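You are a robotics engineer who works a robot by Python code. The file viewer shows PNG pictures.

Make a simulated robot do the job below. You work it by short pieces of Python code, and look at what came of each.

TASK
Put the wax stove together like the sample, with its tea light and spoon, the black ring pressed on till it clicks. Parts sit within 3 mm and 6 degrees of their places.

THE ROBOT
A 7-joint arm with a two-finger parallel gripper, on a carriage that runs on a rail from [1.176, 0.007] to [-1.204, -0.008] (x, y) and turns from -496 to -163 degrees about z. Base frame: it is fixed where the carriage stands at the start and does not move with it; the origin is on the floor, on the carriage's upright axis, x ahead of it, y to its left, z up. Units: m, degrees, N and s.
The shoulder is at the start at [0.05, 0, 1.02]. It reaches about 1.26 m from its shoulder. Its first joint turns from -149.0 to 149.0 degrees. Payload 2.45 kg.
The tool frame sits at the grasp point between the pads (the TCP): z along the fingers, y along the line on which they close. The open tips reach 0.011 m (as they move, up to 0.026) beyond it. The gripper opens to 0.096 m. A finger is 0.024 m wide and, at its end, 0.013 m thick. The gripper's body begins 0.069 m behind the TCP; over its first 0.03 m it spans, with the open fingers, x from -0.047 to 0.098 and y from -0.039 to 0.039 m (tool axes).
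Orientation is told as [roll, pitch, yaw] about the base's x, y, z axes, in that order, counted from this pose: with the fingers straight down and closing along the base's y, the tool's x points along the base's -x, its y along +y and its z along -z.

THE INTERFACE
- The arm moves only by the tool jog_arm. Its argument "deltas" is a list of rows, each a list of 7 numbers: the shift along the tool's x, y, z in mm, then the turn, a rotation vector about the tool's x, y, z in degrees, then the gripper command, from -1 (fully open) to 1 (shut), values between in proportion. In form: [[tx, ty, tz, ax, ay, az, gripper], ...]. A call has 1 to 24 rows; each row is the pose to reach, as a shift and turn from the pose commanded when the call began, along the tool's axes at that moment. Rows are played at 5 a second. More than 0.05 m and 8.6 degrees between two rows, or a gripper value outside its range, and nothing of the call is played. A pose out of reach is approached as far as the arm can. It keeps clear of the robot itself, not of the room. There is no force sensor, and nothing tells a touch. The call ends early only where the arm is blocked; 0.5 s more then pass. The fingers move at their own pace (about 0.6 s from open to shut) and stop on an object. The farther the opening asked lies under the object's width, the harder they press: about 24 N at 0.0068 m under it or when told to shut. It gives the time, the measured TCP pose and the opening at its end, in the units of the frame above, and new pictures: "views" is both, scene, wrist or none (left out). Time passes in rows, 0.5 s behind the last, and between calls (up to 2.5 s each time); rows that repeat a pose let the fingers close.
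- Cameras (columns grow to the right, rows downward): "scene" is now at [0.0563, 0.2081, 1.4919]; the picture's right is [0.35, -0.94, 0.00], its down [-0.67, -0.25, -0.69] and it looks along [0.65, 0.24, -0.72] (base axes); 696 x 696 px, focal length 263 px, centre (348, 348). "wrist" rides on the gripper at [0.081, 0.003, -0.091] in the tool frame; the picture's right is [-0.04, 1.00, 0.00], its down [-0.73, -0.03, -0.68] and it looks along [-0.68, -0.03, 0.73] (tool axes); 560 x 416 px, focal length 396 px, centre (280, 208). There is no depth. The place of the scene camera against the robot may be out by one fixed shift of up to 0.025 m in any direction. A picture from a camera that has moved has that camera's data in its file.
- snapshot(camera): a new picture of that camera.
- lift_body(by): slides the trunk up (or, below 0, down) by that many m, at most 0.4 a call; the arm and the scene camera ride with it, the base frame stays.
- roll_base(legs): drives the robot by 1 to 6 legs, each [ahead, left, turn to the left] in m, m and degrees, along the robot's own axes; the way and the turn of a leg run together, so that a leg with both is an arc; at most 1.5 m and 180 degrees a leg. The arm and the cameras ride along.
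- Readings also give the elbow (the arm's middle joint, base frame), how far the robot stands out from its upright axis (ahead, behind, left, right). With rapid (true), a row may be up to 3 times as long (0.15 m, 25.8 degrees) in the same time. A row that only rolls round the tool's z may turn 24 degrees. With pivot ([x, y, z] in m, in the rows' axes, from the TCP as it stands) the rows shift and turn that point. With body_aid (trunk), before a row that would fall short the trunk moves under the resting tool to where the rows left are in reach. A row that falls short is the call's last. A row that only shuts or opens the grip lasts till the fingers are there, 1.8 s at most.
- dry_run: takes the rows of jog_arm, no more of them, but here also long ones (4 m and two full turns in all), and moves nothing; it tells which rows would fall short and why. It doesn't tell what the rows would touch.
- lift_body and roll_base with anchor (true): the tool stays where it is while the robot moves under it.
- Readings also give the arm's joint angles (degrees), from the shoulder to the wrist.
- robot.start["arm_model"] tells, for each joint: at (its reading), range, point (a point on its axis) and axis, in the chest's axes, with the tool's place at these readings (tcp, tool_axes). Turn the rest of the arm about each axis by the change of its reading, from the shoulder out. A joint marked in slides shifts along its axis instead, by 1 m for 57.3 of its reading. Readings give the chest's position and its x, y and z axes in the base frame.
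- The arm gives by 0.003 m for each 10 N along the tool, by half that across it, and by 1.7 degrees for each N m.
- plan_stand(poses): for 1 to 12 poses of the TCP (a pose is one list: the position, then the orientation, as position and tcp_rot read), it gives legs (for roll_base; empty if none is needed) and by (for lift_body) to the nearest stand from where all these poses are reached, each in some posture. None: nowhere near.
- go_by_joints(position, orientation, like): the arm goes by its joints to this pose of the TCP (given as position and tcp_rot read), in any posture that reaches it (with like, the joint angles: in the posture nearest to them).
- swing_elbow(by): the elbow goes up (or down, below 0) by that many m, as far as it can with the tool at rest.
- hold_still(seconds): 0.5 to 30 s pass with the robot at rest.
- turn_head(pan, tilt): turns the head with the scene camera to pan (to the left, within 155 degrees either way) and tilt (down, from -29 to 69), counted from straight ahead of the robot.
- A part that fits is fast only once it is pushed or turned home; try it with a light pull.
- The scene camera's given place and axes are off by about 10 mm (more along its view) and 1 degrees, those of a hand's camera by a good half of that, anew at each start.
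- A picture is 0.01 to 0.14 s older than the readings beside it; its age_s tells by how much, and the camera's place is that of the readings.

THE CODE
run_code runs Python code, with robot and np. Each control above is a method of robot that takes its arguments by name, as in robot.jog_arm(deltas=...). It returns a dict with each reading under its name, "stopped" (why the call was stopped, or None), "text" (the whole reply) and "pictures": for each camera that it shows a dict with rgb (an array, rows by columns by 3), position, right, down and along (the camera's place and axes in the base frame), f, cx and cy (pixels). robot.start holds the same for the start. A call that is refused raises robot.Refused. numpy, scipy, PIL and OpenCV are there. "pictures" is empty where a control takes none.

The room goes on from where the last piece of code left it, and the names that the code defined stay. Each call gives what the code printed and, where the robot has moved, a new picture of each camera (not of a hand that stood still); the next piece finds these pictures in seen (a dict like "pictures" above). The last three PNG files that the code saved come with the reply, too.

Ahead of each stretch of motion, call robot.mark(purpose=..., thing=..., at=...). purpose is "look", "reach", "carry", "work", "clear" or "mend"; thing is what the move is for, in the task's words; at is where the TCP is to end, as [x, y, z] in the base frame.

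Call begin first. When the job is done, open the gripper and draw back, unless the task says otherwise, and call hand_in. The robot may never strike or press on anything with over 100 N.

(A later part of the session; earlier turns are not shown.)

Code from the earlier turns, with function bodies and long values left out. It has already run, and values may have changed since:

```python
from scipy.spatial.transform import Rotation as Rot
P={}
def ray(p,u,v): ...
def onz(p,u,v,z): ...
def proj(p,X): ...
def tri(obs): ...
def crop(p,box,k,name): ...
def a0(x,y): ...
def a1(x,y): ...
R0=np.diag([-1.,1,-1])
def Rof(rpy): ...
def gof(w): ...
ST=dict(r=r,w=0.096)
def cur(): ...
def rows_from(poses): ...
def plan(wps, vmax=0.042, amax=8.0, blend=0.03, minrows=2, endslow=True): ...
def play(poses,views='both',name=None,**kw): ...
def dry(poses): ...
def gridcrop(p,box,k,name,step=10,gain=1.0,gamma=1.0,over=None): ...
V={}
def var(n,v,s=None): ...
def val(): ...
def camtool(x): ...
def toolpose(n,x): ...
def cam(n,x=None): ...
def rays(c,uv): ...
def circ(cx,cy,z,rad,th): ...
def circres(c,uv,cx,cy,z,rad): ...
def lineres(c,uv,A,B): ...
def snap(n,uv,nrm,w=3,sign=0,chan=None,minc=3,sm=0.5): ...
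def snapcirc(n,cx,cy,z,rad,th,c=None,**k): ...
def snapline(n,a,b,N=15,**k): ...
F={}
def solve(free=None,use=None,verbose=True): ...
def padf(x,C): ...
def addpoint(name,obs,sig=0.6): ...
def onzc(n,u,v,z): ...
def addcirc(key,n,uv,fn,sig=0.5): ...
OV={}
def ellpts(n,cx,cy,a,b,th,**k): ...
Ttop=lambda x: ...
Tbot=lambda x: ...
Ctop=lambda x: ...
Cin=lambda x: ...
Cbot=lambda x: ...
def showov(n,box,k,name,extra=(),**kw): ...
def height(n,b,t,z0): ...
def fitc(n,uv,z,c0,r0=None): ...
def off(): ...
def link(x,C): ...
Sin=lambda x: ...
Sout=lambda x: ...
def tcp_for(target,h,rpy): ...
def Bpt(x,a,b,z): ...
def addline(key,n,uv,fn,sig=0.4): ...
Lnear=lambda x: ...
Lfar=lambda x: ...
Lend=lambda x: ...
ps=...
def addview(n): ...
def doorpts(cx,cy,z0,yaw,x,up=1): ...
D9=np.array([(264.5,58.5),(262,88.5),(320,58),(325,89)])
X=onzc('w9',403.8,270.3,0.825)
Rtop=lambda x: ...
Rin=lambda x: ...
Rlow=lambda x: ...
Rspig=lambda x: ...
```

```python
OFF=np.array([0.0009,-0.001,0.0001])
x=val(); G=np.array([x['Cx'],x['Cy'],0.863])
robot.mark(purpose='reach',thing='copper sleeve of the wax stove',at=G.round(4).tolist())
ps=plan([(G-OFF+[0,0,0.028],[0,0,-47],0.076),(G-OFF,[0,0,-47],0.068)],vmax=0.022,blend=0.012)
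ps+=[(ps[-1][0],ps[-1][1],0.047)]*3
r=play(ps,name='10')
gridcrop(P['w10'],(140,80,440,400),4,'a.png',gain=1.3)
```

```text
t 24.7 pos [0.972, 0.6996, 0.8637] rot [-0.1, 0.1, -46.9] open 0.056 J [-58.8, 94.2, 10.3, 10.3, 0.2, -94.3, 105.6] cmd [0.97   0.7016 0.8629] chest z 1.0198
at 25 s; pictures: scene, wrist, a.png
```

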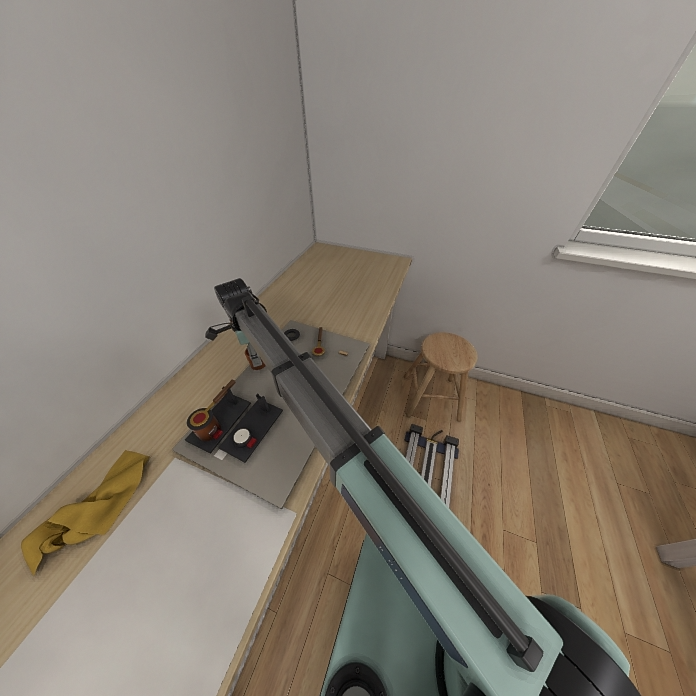

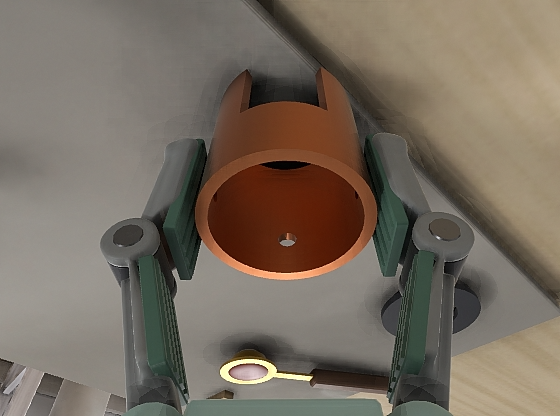

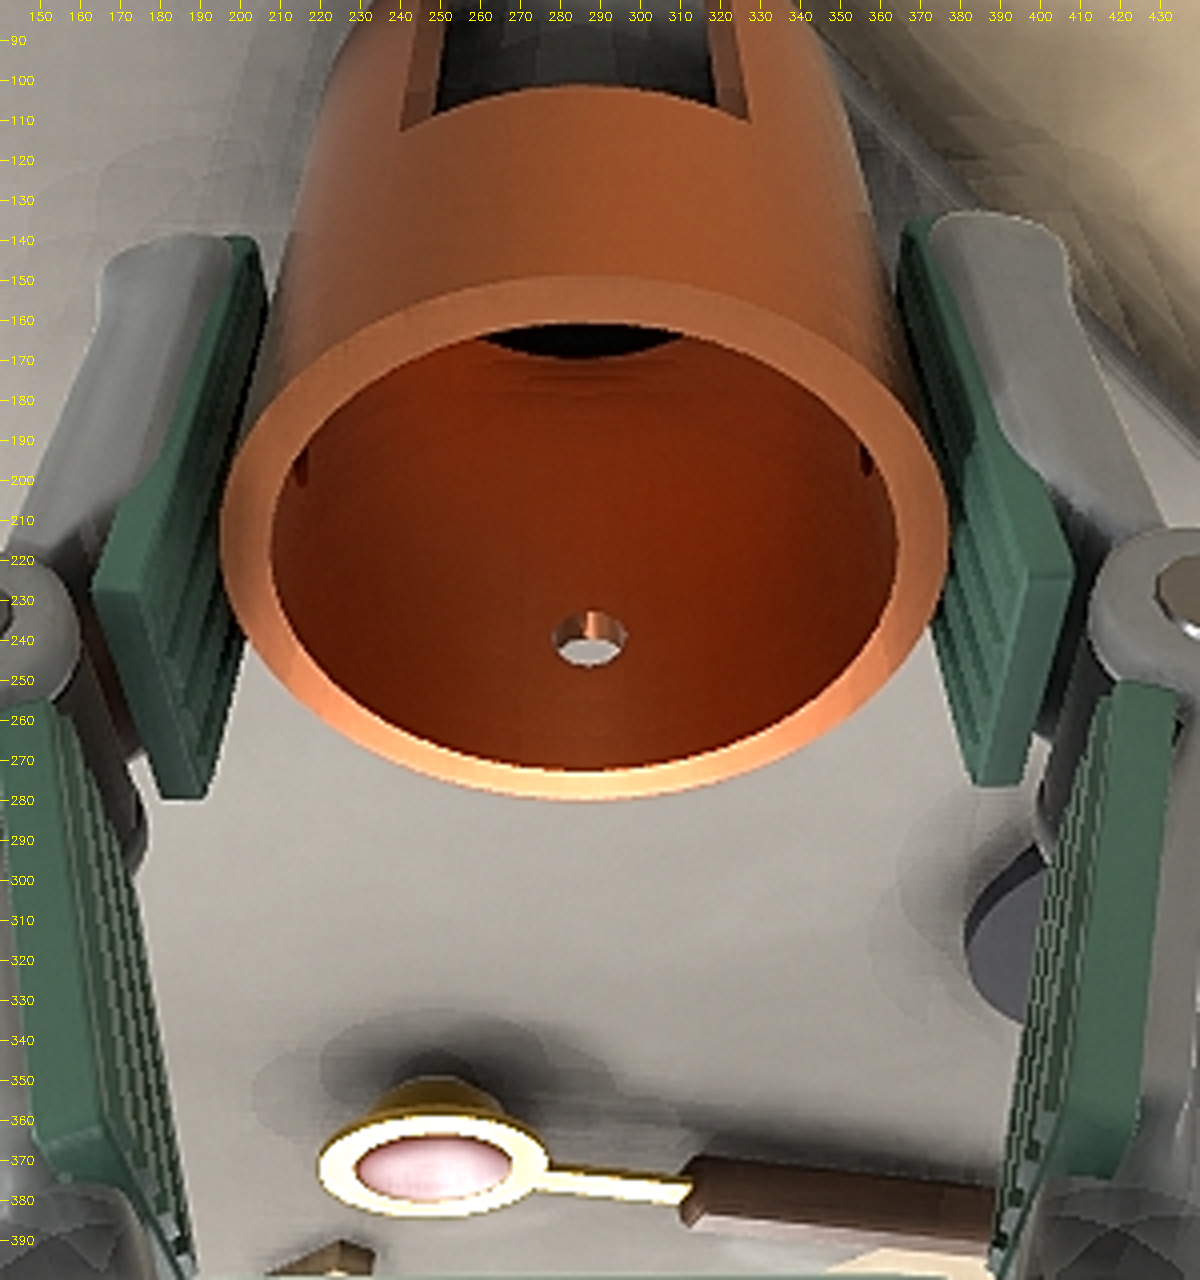

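```python
robot.mark(purpose='carry',thing='copper sleeve of the wax stove',at=[0.733,0.580,0.871])
c=ST['cmd'][0]; S=np.array([x['Sx'],x['Sy'],0])-OFF
ps=plan([([c[0],c[1],0.972],[0,0,-42],0.047),(S+[0.004,0.001,0.972],[0,0,83],0.047),(S+[0,0,0.903],[0,0,86.1],0.047)],vmax=0.04,amax=8.2,blend=0.04)
print(len(ps))
for q in ps: print(q[0],np.round(Rot.from_matrix(q[1]@R0.T).as_euler('xyz',degrees=True)[2],1))
if len(ps)<=24:
    r=play(ps,name='11')
    gridcrop(P['w11'],(140,0,440,300),5,'a.png',gain=1.4)
```

```text
21
[0.97   0.7016 0.8766] -46.4
[0.97   0.7016 0.9061] -45.0
[0.9688 0.701  0.9452] -42.6
[0.9559 0.6944 0.9665] -34.7
[0.9412 0.6869 0.9715] -26.7
[0.9262 0.6793 0.972 ] -18.6
[0.9111 0.6716 0.972 ] -10.6
[0.896  0.6639 0.972 ] -2.5
[0.881  0.6562 0.972 ] 5.5
[0.8659 0.6486 0.972 ] 13.6
[0.8508 0.6409 0.9719] 21.6
[0.8357 0.6332 0.9719] 29.7
[0.8207 0.6255 0.9719] 37.7
[0.8056 0.6179 0.9719] 45.8
[0.7905 0.6102 0.9719] 53.8
[0.7755 0.6025 0.9719] 61.9
[0.7604 0.5949 0.971 ] 69.9
[0.7455 0.5874 0.965 ] 78.0
[0.7339 0.5819 0.9382] 84.5
[0.7324 0.5815 0.9127] 85.7
[0.7319 0.5814 0.9029] 86.1
t 29.5 pos [0.7324, 0.5792, 0.9038] rot [0.0, 0.1, 85.9] open 0.056 J [-72.4, 99.4, 4.4, 4.4, -0.2, -99.5, -13.8] cmd [0.7319 0.5814 0.9029] chest z 1.0198
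at 29 s; pictures: scene, wrist, a.png
```

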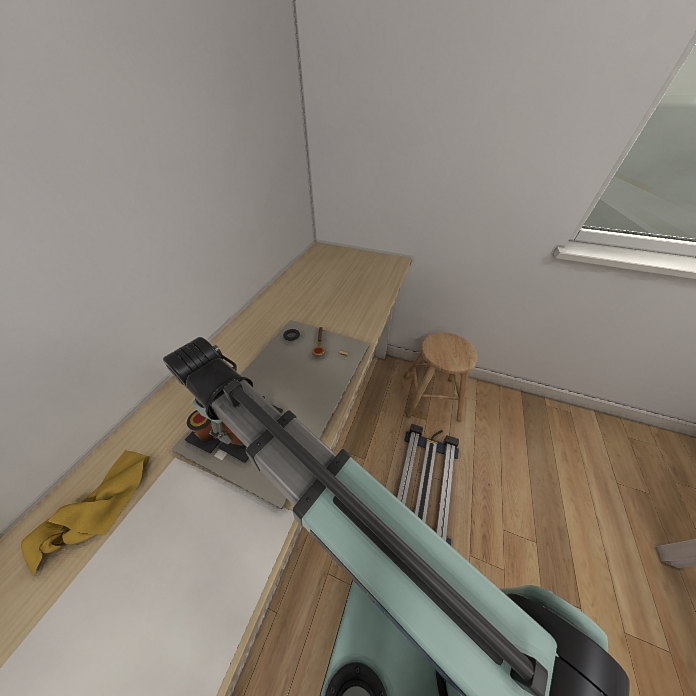

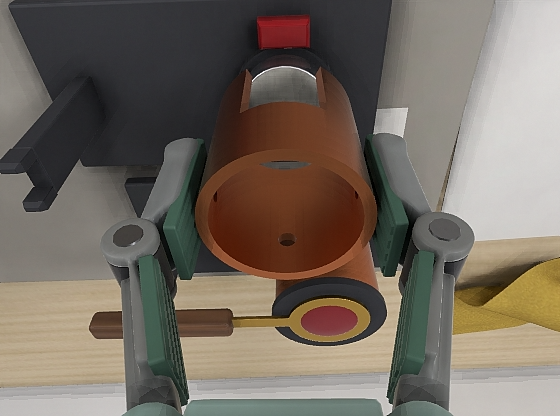

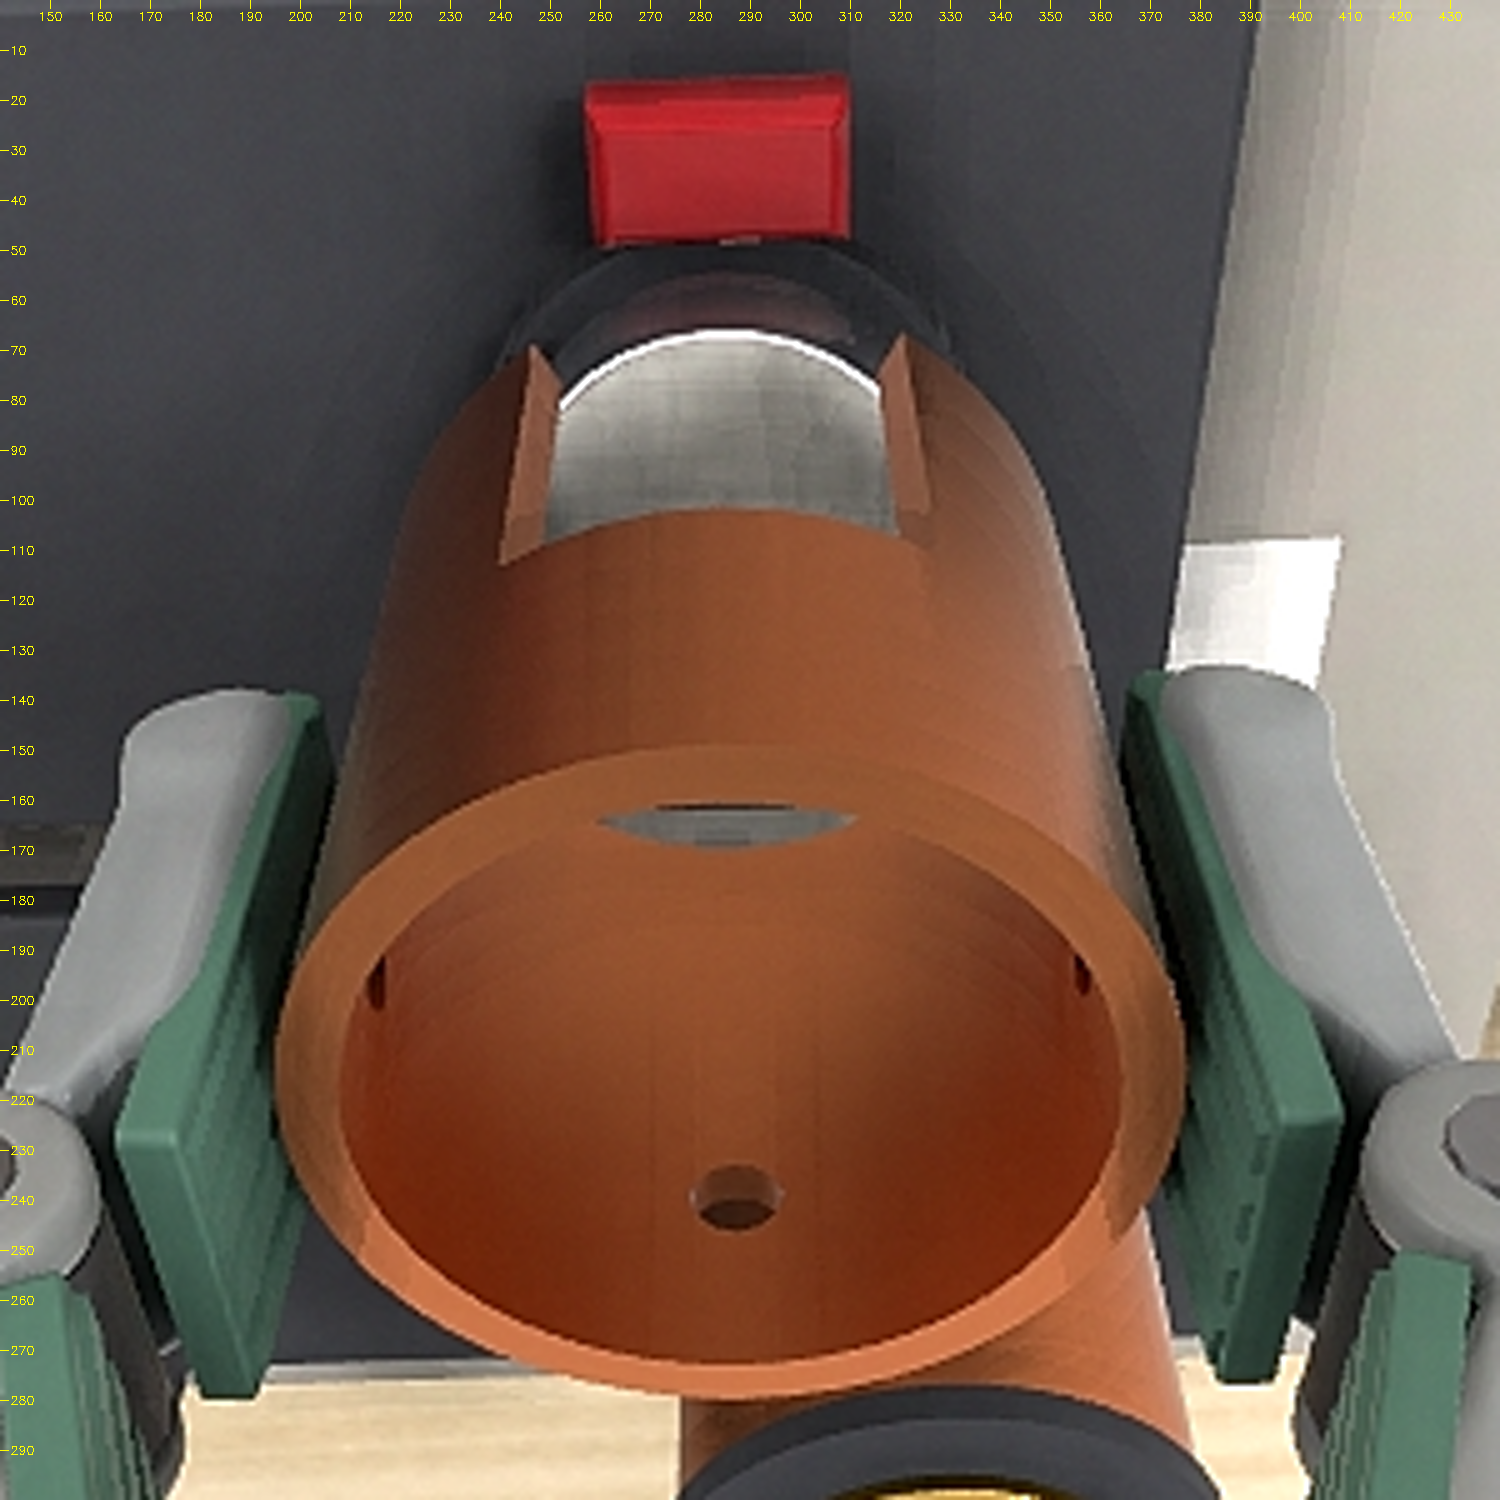

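```python
for n in ['w10','w11']: addview(n)
V['Cr'][1:]=[0.028,0.00005]
var('hCx',0);var('hCy',0);var('hCz',-0.009);var('hCyaw',0)
H=lambda x:x['Cz']-x['mat']
addcirc('hCi','tool',ellpts('w10',286,216.8,78.5,56,np.r_[0:360:10],sign=1,chan=[1,0,0],w=3),lambda x:(x['hCx'],x['hCy'],x['hCz'],x['Cri']))
addcirc('hCo','tool',ellpts('w10',286,214,91,66,np.r_[25:156:8],sign=-1,chan=[1,0,-1],w=3),lambda x:(x['hCx'],x['hCy'],x['hCz'],x['Cr']))
addcirc('hCb','tool',[(285,169.6),(275,168.6),(296,168.3),(265,166),(305,166)],lambda x:(x['hCx'],x['hCy'],x['hCz']+H(x),x['Cri']),0.7)
DH=np.array([(246.3,68.8),(240,113),(321,66.3),(327,110.7)])
def dh(x,C):
    q=doorpts(x['hCx'],x['hCy'],x['hCz']+H(x),x['hCyaw'],x,up=-1)[[2,3,0,1]]
    return (proj(C('tool'),q)-DH)/0.6
F['hdoor']=dh
def link2(x,C):
    t,Rm=toolpose('w10',x); d=Rm.T@(np.array([x['Cx'],x['Cy'],x['Cz']])-t)-[x['hCx'],x['hCy'],x['hCz']]
    return np.r_[d/[0.0003,0.002,0.0003],x['hCy']/0.0002]
F['link2']=link2
addline('Lf11','w11',snapline('w11',(88,166.3),(155,165.3),N=10,w=2.5),Lfar)
addline('Le11','w11',snapline('w11',(391.5,5),(374.5,125),N=15),Lend)
addline('Ln11','w11',snapline('w11',(20,4.2),(110,2.3),N=8,w=2),Lnear)
addpoint('key1',[('w5',244.5,36.2),('w6',250.5,96.3),('w8',258.7,35.8),('w11',259.3,49.4)]);addpoint('key2',[('w5',295.3,33.2),('w6',313,92.8),('w8',306.7,33),('w11',310,47.3)])
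addcirc('T11','w11',ellpts('w11',285,105,44,39.7,np.r_[225:312:8],sign=-1,w=2.5),lambda x:(x['T2x'],x['T2y'],x['T2z'],x['Tr']))
F['T2c']=lambda x,C:np.array([(x['T2z']-(x['Tz']+x['pl']))/0.0005,(x['T2x']-x['Sx'])/0.0005,(x['T2y']-x['Sy'])/0.0005])
solve()
def sleeve_state(n):
    x=val(); t,Rm=toolpose(n,x); hb=np.array([x['hCx'],x['hCy'],x['hCz']+H(x)])
    d=Rm@[np.cos(np.radians(x['hCyaw'])),np.sin(np.radians(x['hCyaw'])),0]
    print('sleeve bottom minus seat floor centre',t+Rm@hb-Bpt(x,0,0,x['pl']),'door vs key',np.degrees(np.arctan2(d[1],d[0]))-(x['Byaw']-90),'corr',t-P[n]['tcp'])
sleeve_state('w11'); print(OV['w11']['Ln11'])
```

```text
{'pad': 0.96, 'wick': 0.01, 'holeL': 0.07, 'holeR': 0.07, 'T3': 0.27, 'T2': 0.36, 'Tb3': 0.88, 'Tb2': 1.1, 'Ci3': 0.21, 'Ci2': 0.37, 'Co3': 0.21, 'Co2': 0.39, 'Cb3': 0.28, 'Cb2': 0.39, 'hT': 0.28, 'hTb': 0.26, 'link': 0.74, 'Cb4': 0.25, 'Si5': 0.21, 'So5': 0.31, 'Si2': 0.75, 'So2': 0.39, 'Si6': 0.32, 'Ln6': 0.32, 'Lf6': 0.76, 'Le6': 1.18, 'Lf5': 0.9, 'Le5': 0.23, 'key1': 0.98, 'key2': 0.76, 'Ci9': 0.13, 'Co9': 0.14, 'door9': 0.42, 'Cbi9': 0.48, 'Cd9': 0.27, 'Ro9': 0.76, 'Ri9': 0.63, 'Rl9': 1.0, 'Ro4': 0.94, 'Ri4': 0.29, 'Rl4': 0.87, 'Rs4': 0.54, 'Ro3': 0.27, 'Ri3': 0.34, 'T8': 0.22, 'Lf8': 0.36, 'Le8': 0.1, 'hCi': 0.27, 'hCo': 0.36, 'hCb': 0.37, 'hdoor': 0.68, 'link2': 0.26, 'Lf11': 1.31, 'Le11': 0.37, 'Ln11': 0.73, 'T11': 0.39, 'T2c': 0.91}
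ct0=0.0077±0.0005, cr0=0.3730±0.0602, ct1=-0.0008±0.0002, cr1=-0.1218±0.0854, ct2=-0.0044±0.0007, cr2=-0.2600±0.0997, f=396.1549±0.2964, hw=0.0120±0.0001, zt96=0.0110±0.0004, zt66=0.0211±0.0004, padL=0.0430±0.0003, lip=0.0012±0.0002, rooty=0.0029±0.0002, wick0=0.9683±0.0006, wick1=0.5286±0.0020, wick2=0.8342±0.0031, holeL0=0.9902±0.0011, holeL1=0.6802±0.0057, holeL2=0.8558±0.0033, holeR0=0.9508±0.0005, holeR1=0.6796±0.0043, holeR2=0.8572±0.0025, Tx=0.9682±0.0004, Ty=0.5279±0.0004, Tz=0.8282±0.0007, Tr=0.0192±0.0001, mat=0.8122±0.0007, Cx=0.9709±0.0004, Cy=0.7004±0.0004, Cz=0.8722±0.0007, Cr=0.0280±0.0000, Cri=0.0242±0.0001, hTx=0.0016±0.0004, hTy=0.0000±0.0001, hTz=0.0159±0.0007, Sx=0.7323±0.0004, Sy=0.5787±0.0007, Sri=0.0195±0.0001, Sro=0.0233±0.0002, pl=0.0088±0.0006, rh=0.0074±0.0008, S0x=0.7809±0.0008, S0y=0.5364±0.0010, Byaw=-3.8721±0.1181, Bn=0.0403±0.0006, Bf=0.0424±0.0005, Be=0.0448±0.0002, key10=0.7411±0.0005, key11=0.5543±0.0010, key12=0.8316±0.0021, key20=0.7201±0.0004, key21=0.5557±0.0010, key22=0.8317±0.0021, Cyaw=133.1390±0.3560, Cda=30.0213±0.2195, Cdh=0.0337±0.0003, Rx=1.1260±0.0006, Ry=0.6618±0.0005, Rh=0.0095±0.0002, Rr=0.0299±0.0002, Rri=0.0165±0.0001, Rfl=0.0039±0.0002, Rsp=0.0244±0.0005, T2x=0.7329±0.0004, T2y=0.5789±0.0006, T2z=0.8375±0.0009, hCx=0.0014±0.0004, hCy=0.0001±0.0001, hCz=-0.0086±0.0006, hCyaw=-0.0402±0.2848
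sleeve bottom minus seat floor centre [ 0.0005 -0.001   0.0323] door vs key -0.24274036945602973 corr [ 0.0005 -0.0001  0.0009]
[[ 20.0127   4.7999]
 [ 32.8571   3.9286]
 [ 45.7164   3.7571]
 [ 58.563    2.9858]
 [ 71.4244   2.9143]
 [ 84.2709   2.143 ]
 [109.9726   1.0003]]
at 29 s; pictures: none, as the robot has not moved
```

```python
F.pop('Ln11'); 
for k,n in [('Lf11','w11'),('Lf5','w5'),('Lf6','w6'),('Le6','w6')]:
    x=val(); fn=Lfar if k[1]=='f' else Lend
    print(k,lineres(cam(n),OV[n][k],*fn(x)).round(2))
showov('w11',(0,0,200,200),6,'a.png',gain=1.6)
```

```text
Lf11 [-0.35 -0.35 -0.55 -0.44 -0.24 -0.13 -1.13  0.38  1.48]
Lf5 [ 0.12  0.19  0.46  0.43 -0.49 -0.42 -0.15  1.02 -0.41]
Lf6 [-0.07 -0.08  0.22 -0.09  0.21  0.5  -0.01  0.39  0.6   0.27 -1.07 -0.81
  0.75  0.52]
Le6 [ 0.03 -0.02 -0.07 -0.33 -0.18 -0.33 -0.29 -0.44 -0.5  -0.45 -0.5  -0.46
 -0.41 -0.36  2.88]
at 29 s; pictures: a.png
```

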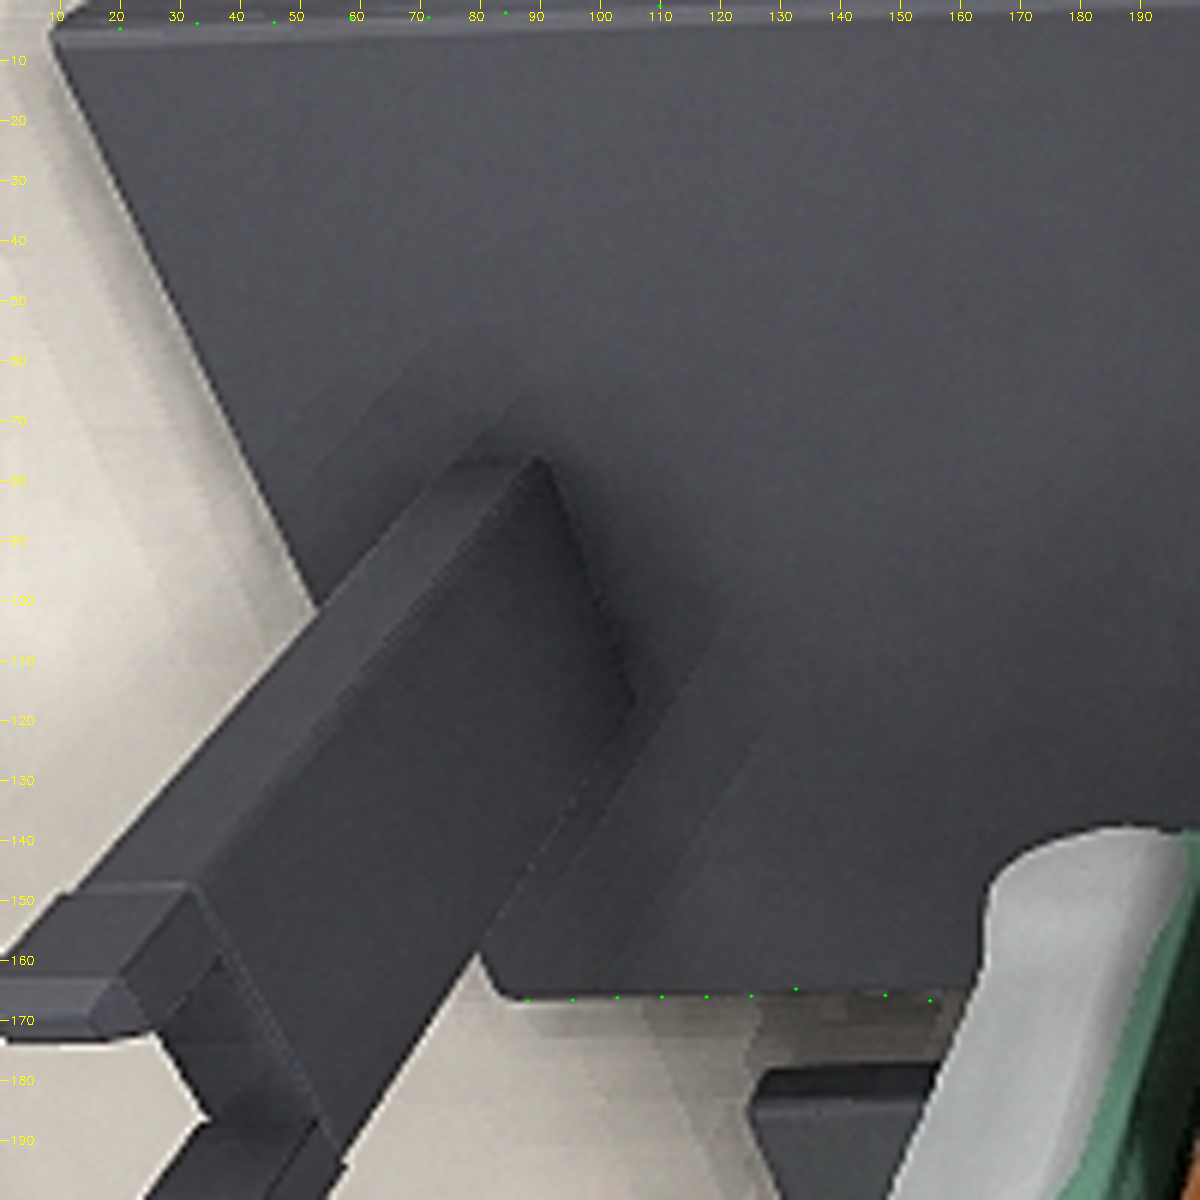

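```python
OV['w11'].pop('Ln11')
addline('Lf11','w11',OV['w11']['Lf11'][:6],Lfar); addline('Le6','w6',OV['w6']['Le6'][:-1],Lend); addline('Lf6','w6',OV['w6']['Lf6'][:8],Lfar); addline('Lf5','w5',OV['w5']['Lf5'][:4],Lfar)
var('Bl',0.116); Lend2=lambda x:(Bpt(x,x['Bl'],-.04,x['pl']),Bpt(x,x['Bl'],.04,x['pl']))
addline('Lg11','w11',snapline('w11',(11,15),(50,96),N=12),Lend2)
addline('Lg8','w8',snapline('w8',(23,10),(59,85),N=12),Lend2)
addline('Lg5','w5',snapline('w5',(6,26),(37,87),N=12),Lend2)
solve(); sleeve_state('w11')
for n in ['w5','w6','w8','w11']: print(n,toolpose(n,val())[0]-P[n]['tcp'],[round(val()[f'{n}r{i}'],2) for i in range(3)])
```

```text
{'pad': 0.94, 'wick': 0.0, 'holeL': 0.07, 'holeR': 0.06, 'T3': 0.27, 'T2': 0.36, 'Tb3': 0.89, 'Tb2': 1.09, 'Ci3': 0.21, 'Ci2': 0.37, 'Co3': 0.21, 'Co2': 0.38, 'Cb3': 0.29, 'Cb2': 0.39, 'hT': 0.28, 'hTb': 0.26, 'link': 0.73, 'Cb4': 0.24, 'Si5': 0.14, 'So5': 0.28, 'Si2': 0.68, 'So2': 0.47, 'Si6': 0.26, 'Ln6': 0.16, 'Lf6': 0.4, 'Le6': 0.24, 'Lf5': 0.46, 'Le5': 0.21, 'key1': 0.12, 'key2': 0.35, 'Ci9': 0.13, 'Co9': 0.14, 'door9': 0.42, 'Cbi9': 0.47, 'Cd9': 0.28, 'Ro9': 0.76, 'Ri9': 0.63, 'Rl9': 0.99, 'Ro4': 0.94, 'Ri4': 0.3, 'Rl4': 0.87, 'Rs4': 0.54, 'Ro3': 0.25, 'Ri3': 0.34, 'T8': 0.24, 'Lf8': 0.3, 'Le8': 0.05, 'hCi': 0.3, 'hCo': 0.37, 'hCb': 0.41, 'hdoor': 0.69, 'link2': 0.26, 'Lf11': 0.28, 'Le11': 0.16, 'T11': 0.27, 'T2c': 0.64, 'Lg11': 0.11, 'Lg8': 0.18, 'Lg5': 0.16}
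ct0=0.0079±0.0005, cr0=0.3689±0.0603, ct1=-0.0008±0.0002, cr1=-0.1518±0.0835, ct2=-0.0045±0.0007, cr2=-0.2624±0.0995, f=396.1615±0.2960, hw=0.0121±0.0001, zt96=0.0110±0.0004, zt66=0.0211±0.0004, padL=0.0430±0.0003, lip=0.0013±0.0002, rooty=0.0030±0.0002, wick0=0.9683±0.0006, wick1=0.5286±0.0020, wick2=0.8342±0.0031, holeL0=0.9902±0.0011, holeL1=0.6803±0.0057, holeL2=0.8559±0.0033, holeR0=0.9508±0.0005, holeR1=0.6797±0.0043, holeR2=0.8573±0.0025, Tx=0.9682±0.0004, Ty=0.5279±0.0004, Tz=0.8283±0.0007, Tr=0.0192±0.0001, mat=0.8122±0.0007, Cx=0.9709±0.0004, Cy=0.7005±0.0004, Cz=0.8723±0.0007, Cr=0.0280±0.0000, Cri=0.0242±0.0001, hTx=0.0016±0.0004, hTy=0.0000±0.0001, hTz=0.0158±0.0007, Sx=0.7325±0.0004, Sy=0.5795±0.0007, Sri=0.0198±0.0001, Sro=0.0236±0.0001, pl=0.0080±0.0005, rh=0.0060±0.0007, S0x=0.7799±0.0008, S0y=0.5381±0.0009, Byaw=-3.9858±0.1178, Bn=0.0419±0.0005, Bf=0.0423±0.0005, Be=0.0451±0.0002, key10=0.7416±0.0005, key11=0.5557±0.0009, key12=0.8278±0.0021, key20=0.7201±0.0004, key21=0.5573±0.0010, key22=0.8274±0.0021, Cyaw=133.1410±0.3562, Cda=30.0269±0.2198, Cdh=0.0337±0.0003, Rx=1.1261±0.0006, Ry=0.6618±0.0005, Rh=0.0095±0.0002, Rr=0.0300±0.0002, Rri=0.0165±0.0001, Rfl=0.0039±0.0002, Rsp=0.0244±0.0005, T2x=0.7328±0.0004, T2y=0.5795±0.0006, T2z=0.8368±0.0009, hCx=0.0014±0.0004, hCy=0.0001±0.0001, hCz=-0.0087±0.0006, hCyaw=-0.0375±0.2851, Bl=0.1158±0.0005
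sleeve bottom minus seat floor centre [ 0.0002 -0.0012  0.0322] door vs key -0.06112193900283103 corr [0.0005 0.0006 0.    ]
w5 [ 0.0007  0.0004 -0.    ] [np.float64(-0.01), np.float64(-0.01), np.float64(-0.04)]
w6 [-0.0009 -0.001   0.0005] [np.float64(0.01), np.float64(0.0), np.float64(0.02)]
w8 [-0.0004 -0.0001 -0.0014] [np.float64(0.0), np.float64(0.01), np.float64(0.0)]
w11 [0.0005 0.0006 0.    ] [np.float64(0.01), np.float64(-0.02), np.float64(0.02)]
at 29 s; pictures: none, as the robot has not moved
```

```python
c=ST['cmd'][0]
r=play(plan([(c+[-0.0002,0.0012,-0.0235],[0,0,86.1],0.047)],vmax=0.012),name='12')
gridcrop(P['w12'],(200,20,370,140),8,'a.png',gain=1.8)
gridcrop(P['w12'],(0,0,560,416),3,'b.png',step=20,gain=1.4)
```

```text
t 30.6 pos [0.7332, 0.5824, 0.8785] rot [0.0, 0.1, 85.8] open 0.056 J [-72.4, 97.2, 4.4, 4.4, -0.2, -97.3, -13.7] cmd [0.7317 0.5826 0.8794] chest z 1.0198
at 31 s; pictures: scene, wrist, a.png, b.png
```

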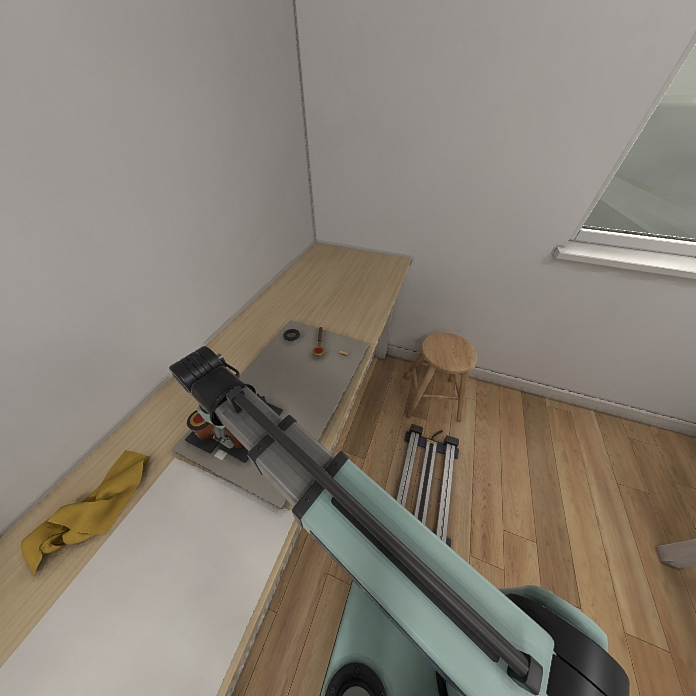

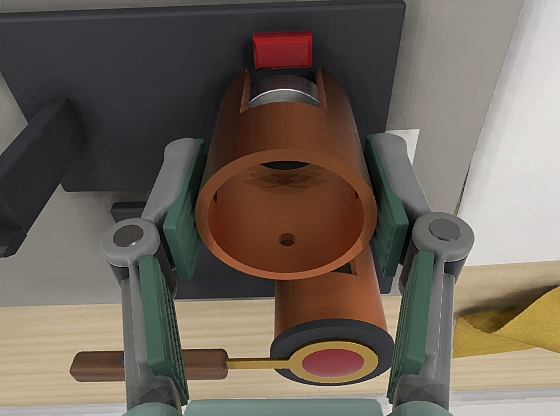

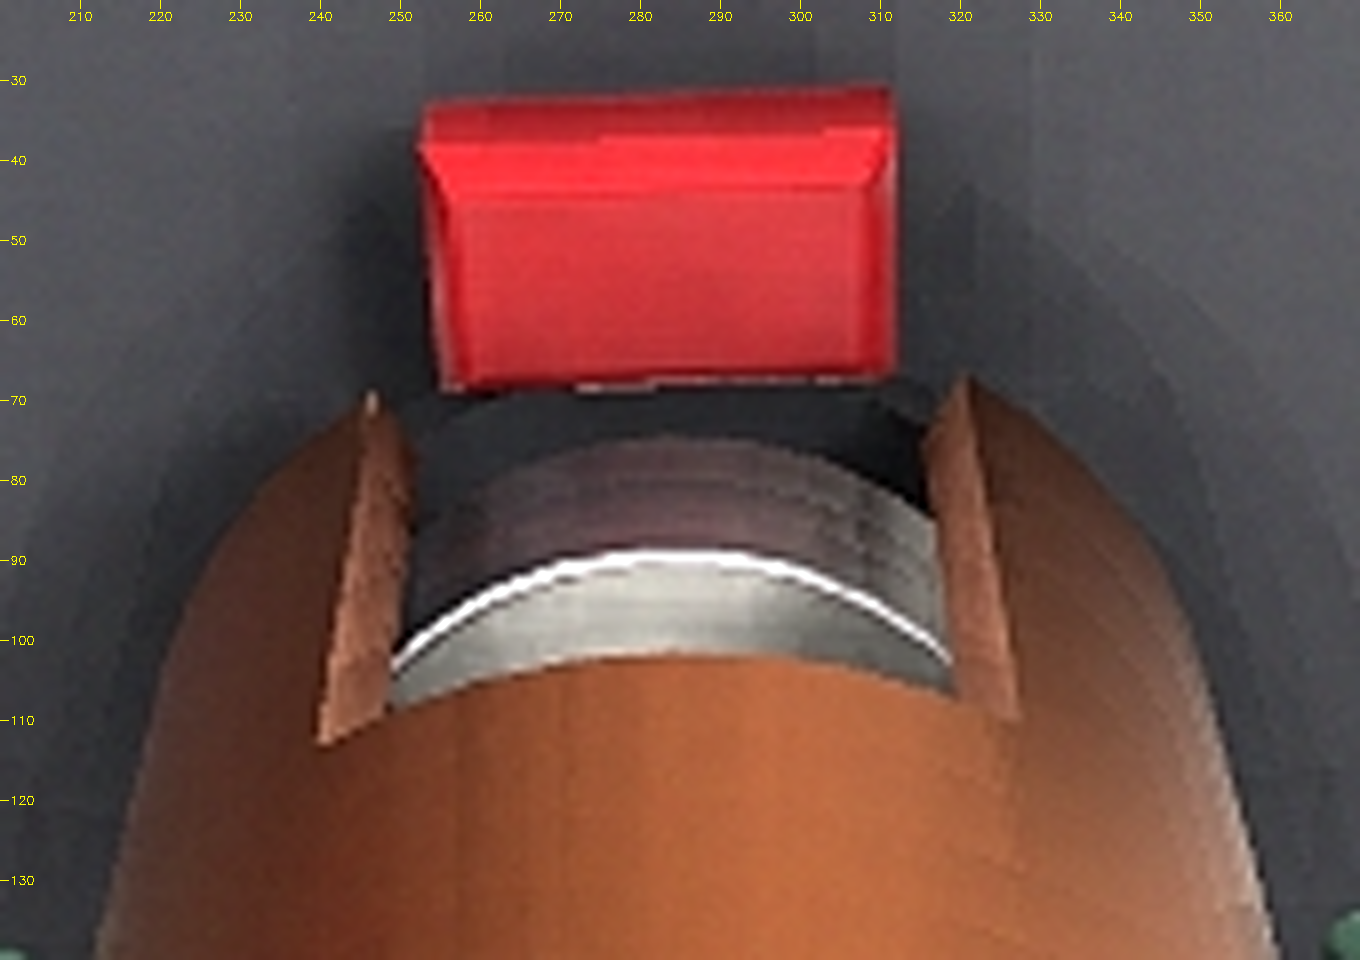

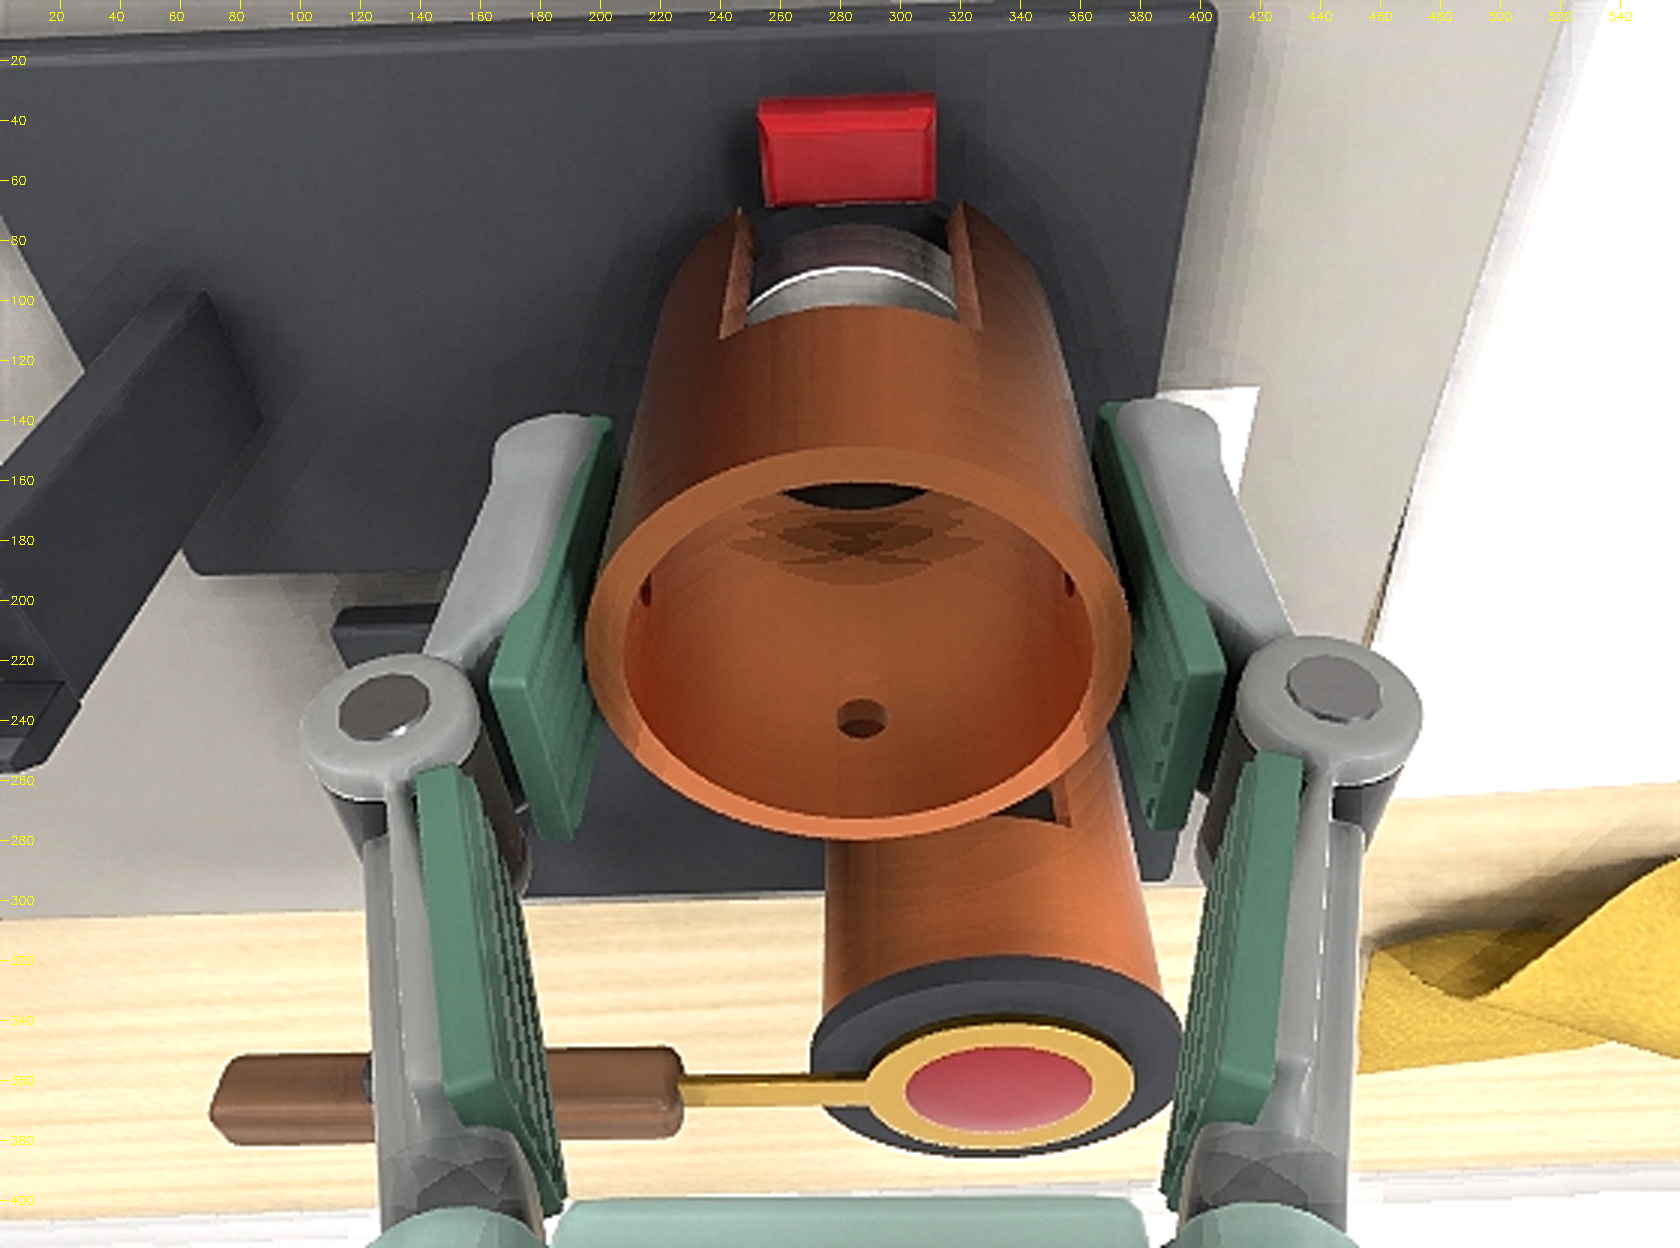

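```python
addview('w12')
addline('Ln12','w12',snapline('w12',(10,13),(250,3.3),N=15,w=2),Lnear)
addline('Lf12','w12',snapline('w12',(70,191.7),(110,191),N=7,w=2),Lfar)
addline('Le12','w12',snapline('w12',(405,14),(386.5,125),N=15),Lend)
addline('Lg12','w12',snapline('w12',(4,80),(26,121),N=10),Lend2)
KEY1=[('w5',244.5,36.2),('w6',250.5,96.3),('w8',258.7,35.8),('w11',259.3,49.4),('w12',255.2,69.2)];KEY2=[('w5',295.3,33.2),('w6',313,92.8),('w8',306.7,33),('w11',310,47.3),('w12',312.2,67.3)]
addpoint('key1',KEY1);addpoint('key2',KEY2)
addcirc('T12','w12',ellpts('w12',285,131,50,42.7,np.r_[230:310:8],sign=-1,w=2.5),lambda x:(x['T2x'],x['T2y'],x['T2z'],x['Tr']))
solve(verbose=False); sleeve_state('w12'); x=val()
print({k:round(float(np.sqrt(np.mean(np.square(f(x,lambda n:cam(n,x)))))),2) for k,f in F.items() if '12' in k or 'key' in k})
```

```text
sleeve bottom minus seat floor centre [-0.0001  0.0002  0.0086] door vs key -0.07308299969723464 corr [-0.0004 -0.0008  0.0015]
{'key1': 0.28, 'key2': 0.53, 'Ln12': 0.26, 'Lf12': 0.3, 'Le12': 0.17, 'Lg12': 0.18, 'T12': 0.28}
at 31 s; pictures: none, as the robot has not moved
```

```python
c=ST['cmd'][0]
r=play(plan([(c+[0.0001,-0.0001,-0.0093],[0,0,86.1],0.047)],vmax=0.006),name='13')
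gridcrop(P['w13'],(200,20,370,140),8,'a.png',gain=1.8)
addview('w13')
def snapmodel(key,n,fn,frac,N=12,w=3):
    a,b=proj(cam(n),np.array(fn(val()))); addline(key,n,snapline(n,a+(b-a)*frac[0],a+(b-a)*frac[1],N=N,w=w),fn)
snapmodel('Ln13','w13',Lnear,(0.0,0.95)); snapmodel('Le13','w13',Lend,(0.05,0.55)); snapmodel('Lg13','w13',Lend2,(0.42,0.55))
showov('w13',(0,0,560,416),3,'b.png',step=20,gain=1.4)
```

```text
t 31.6 pos [0.733, 0.5805, 0.875] rot [0.0, 0.1, 86.0] open 0.056 J [-72.3, 96.6, 4.4, 4.4, 0.1, -96.7, -13.7] cmd [0.7318 0.5825 0.8701] chest z 1.02
at 32 s; pictures: scene, wrist, a.png, b.png
```

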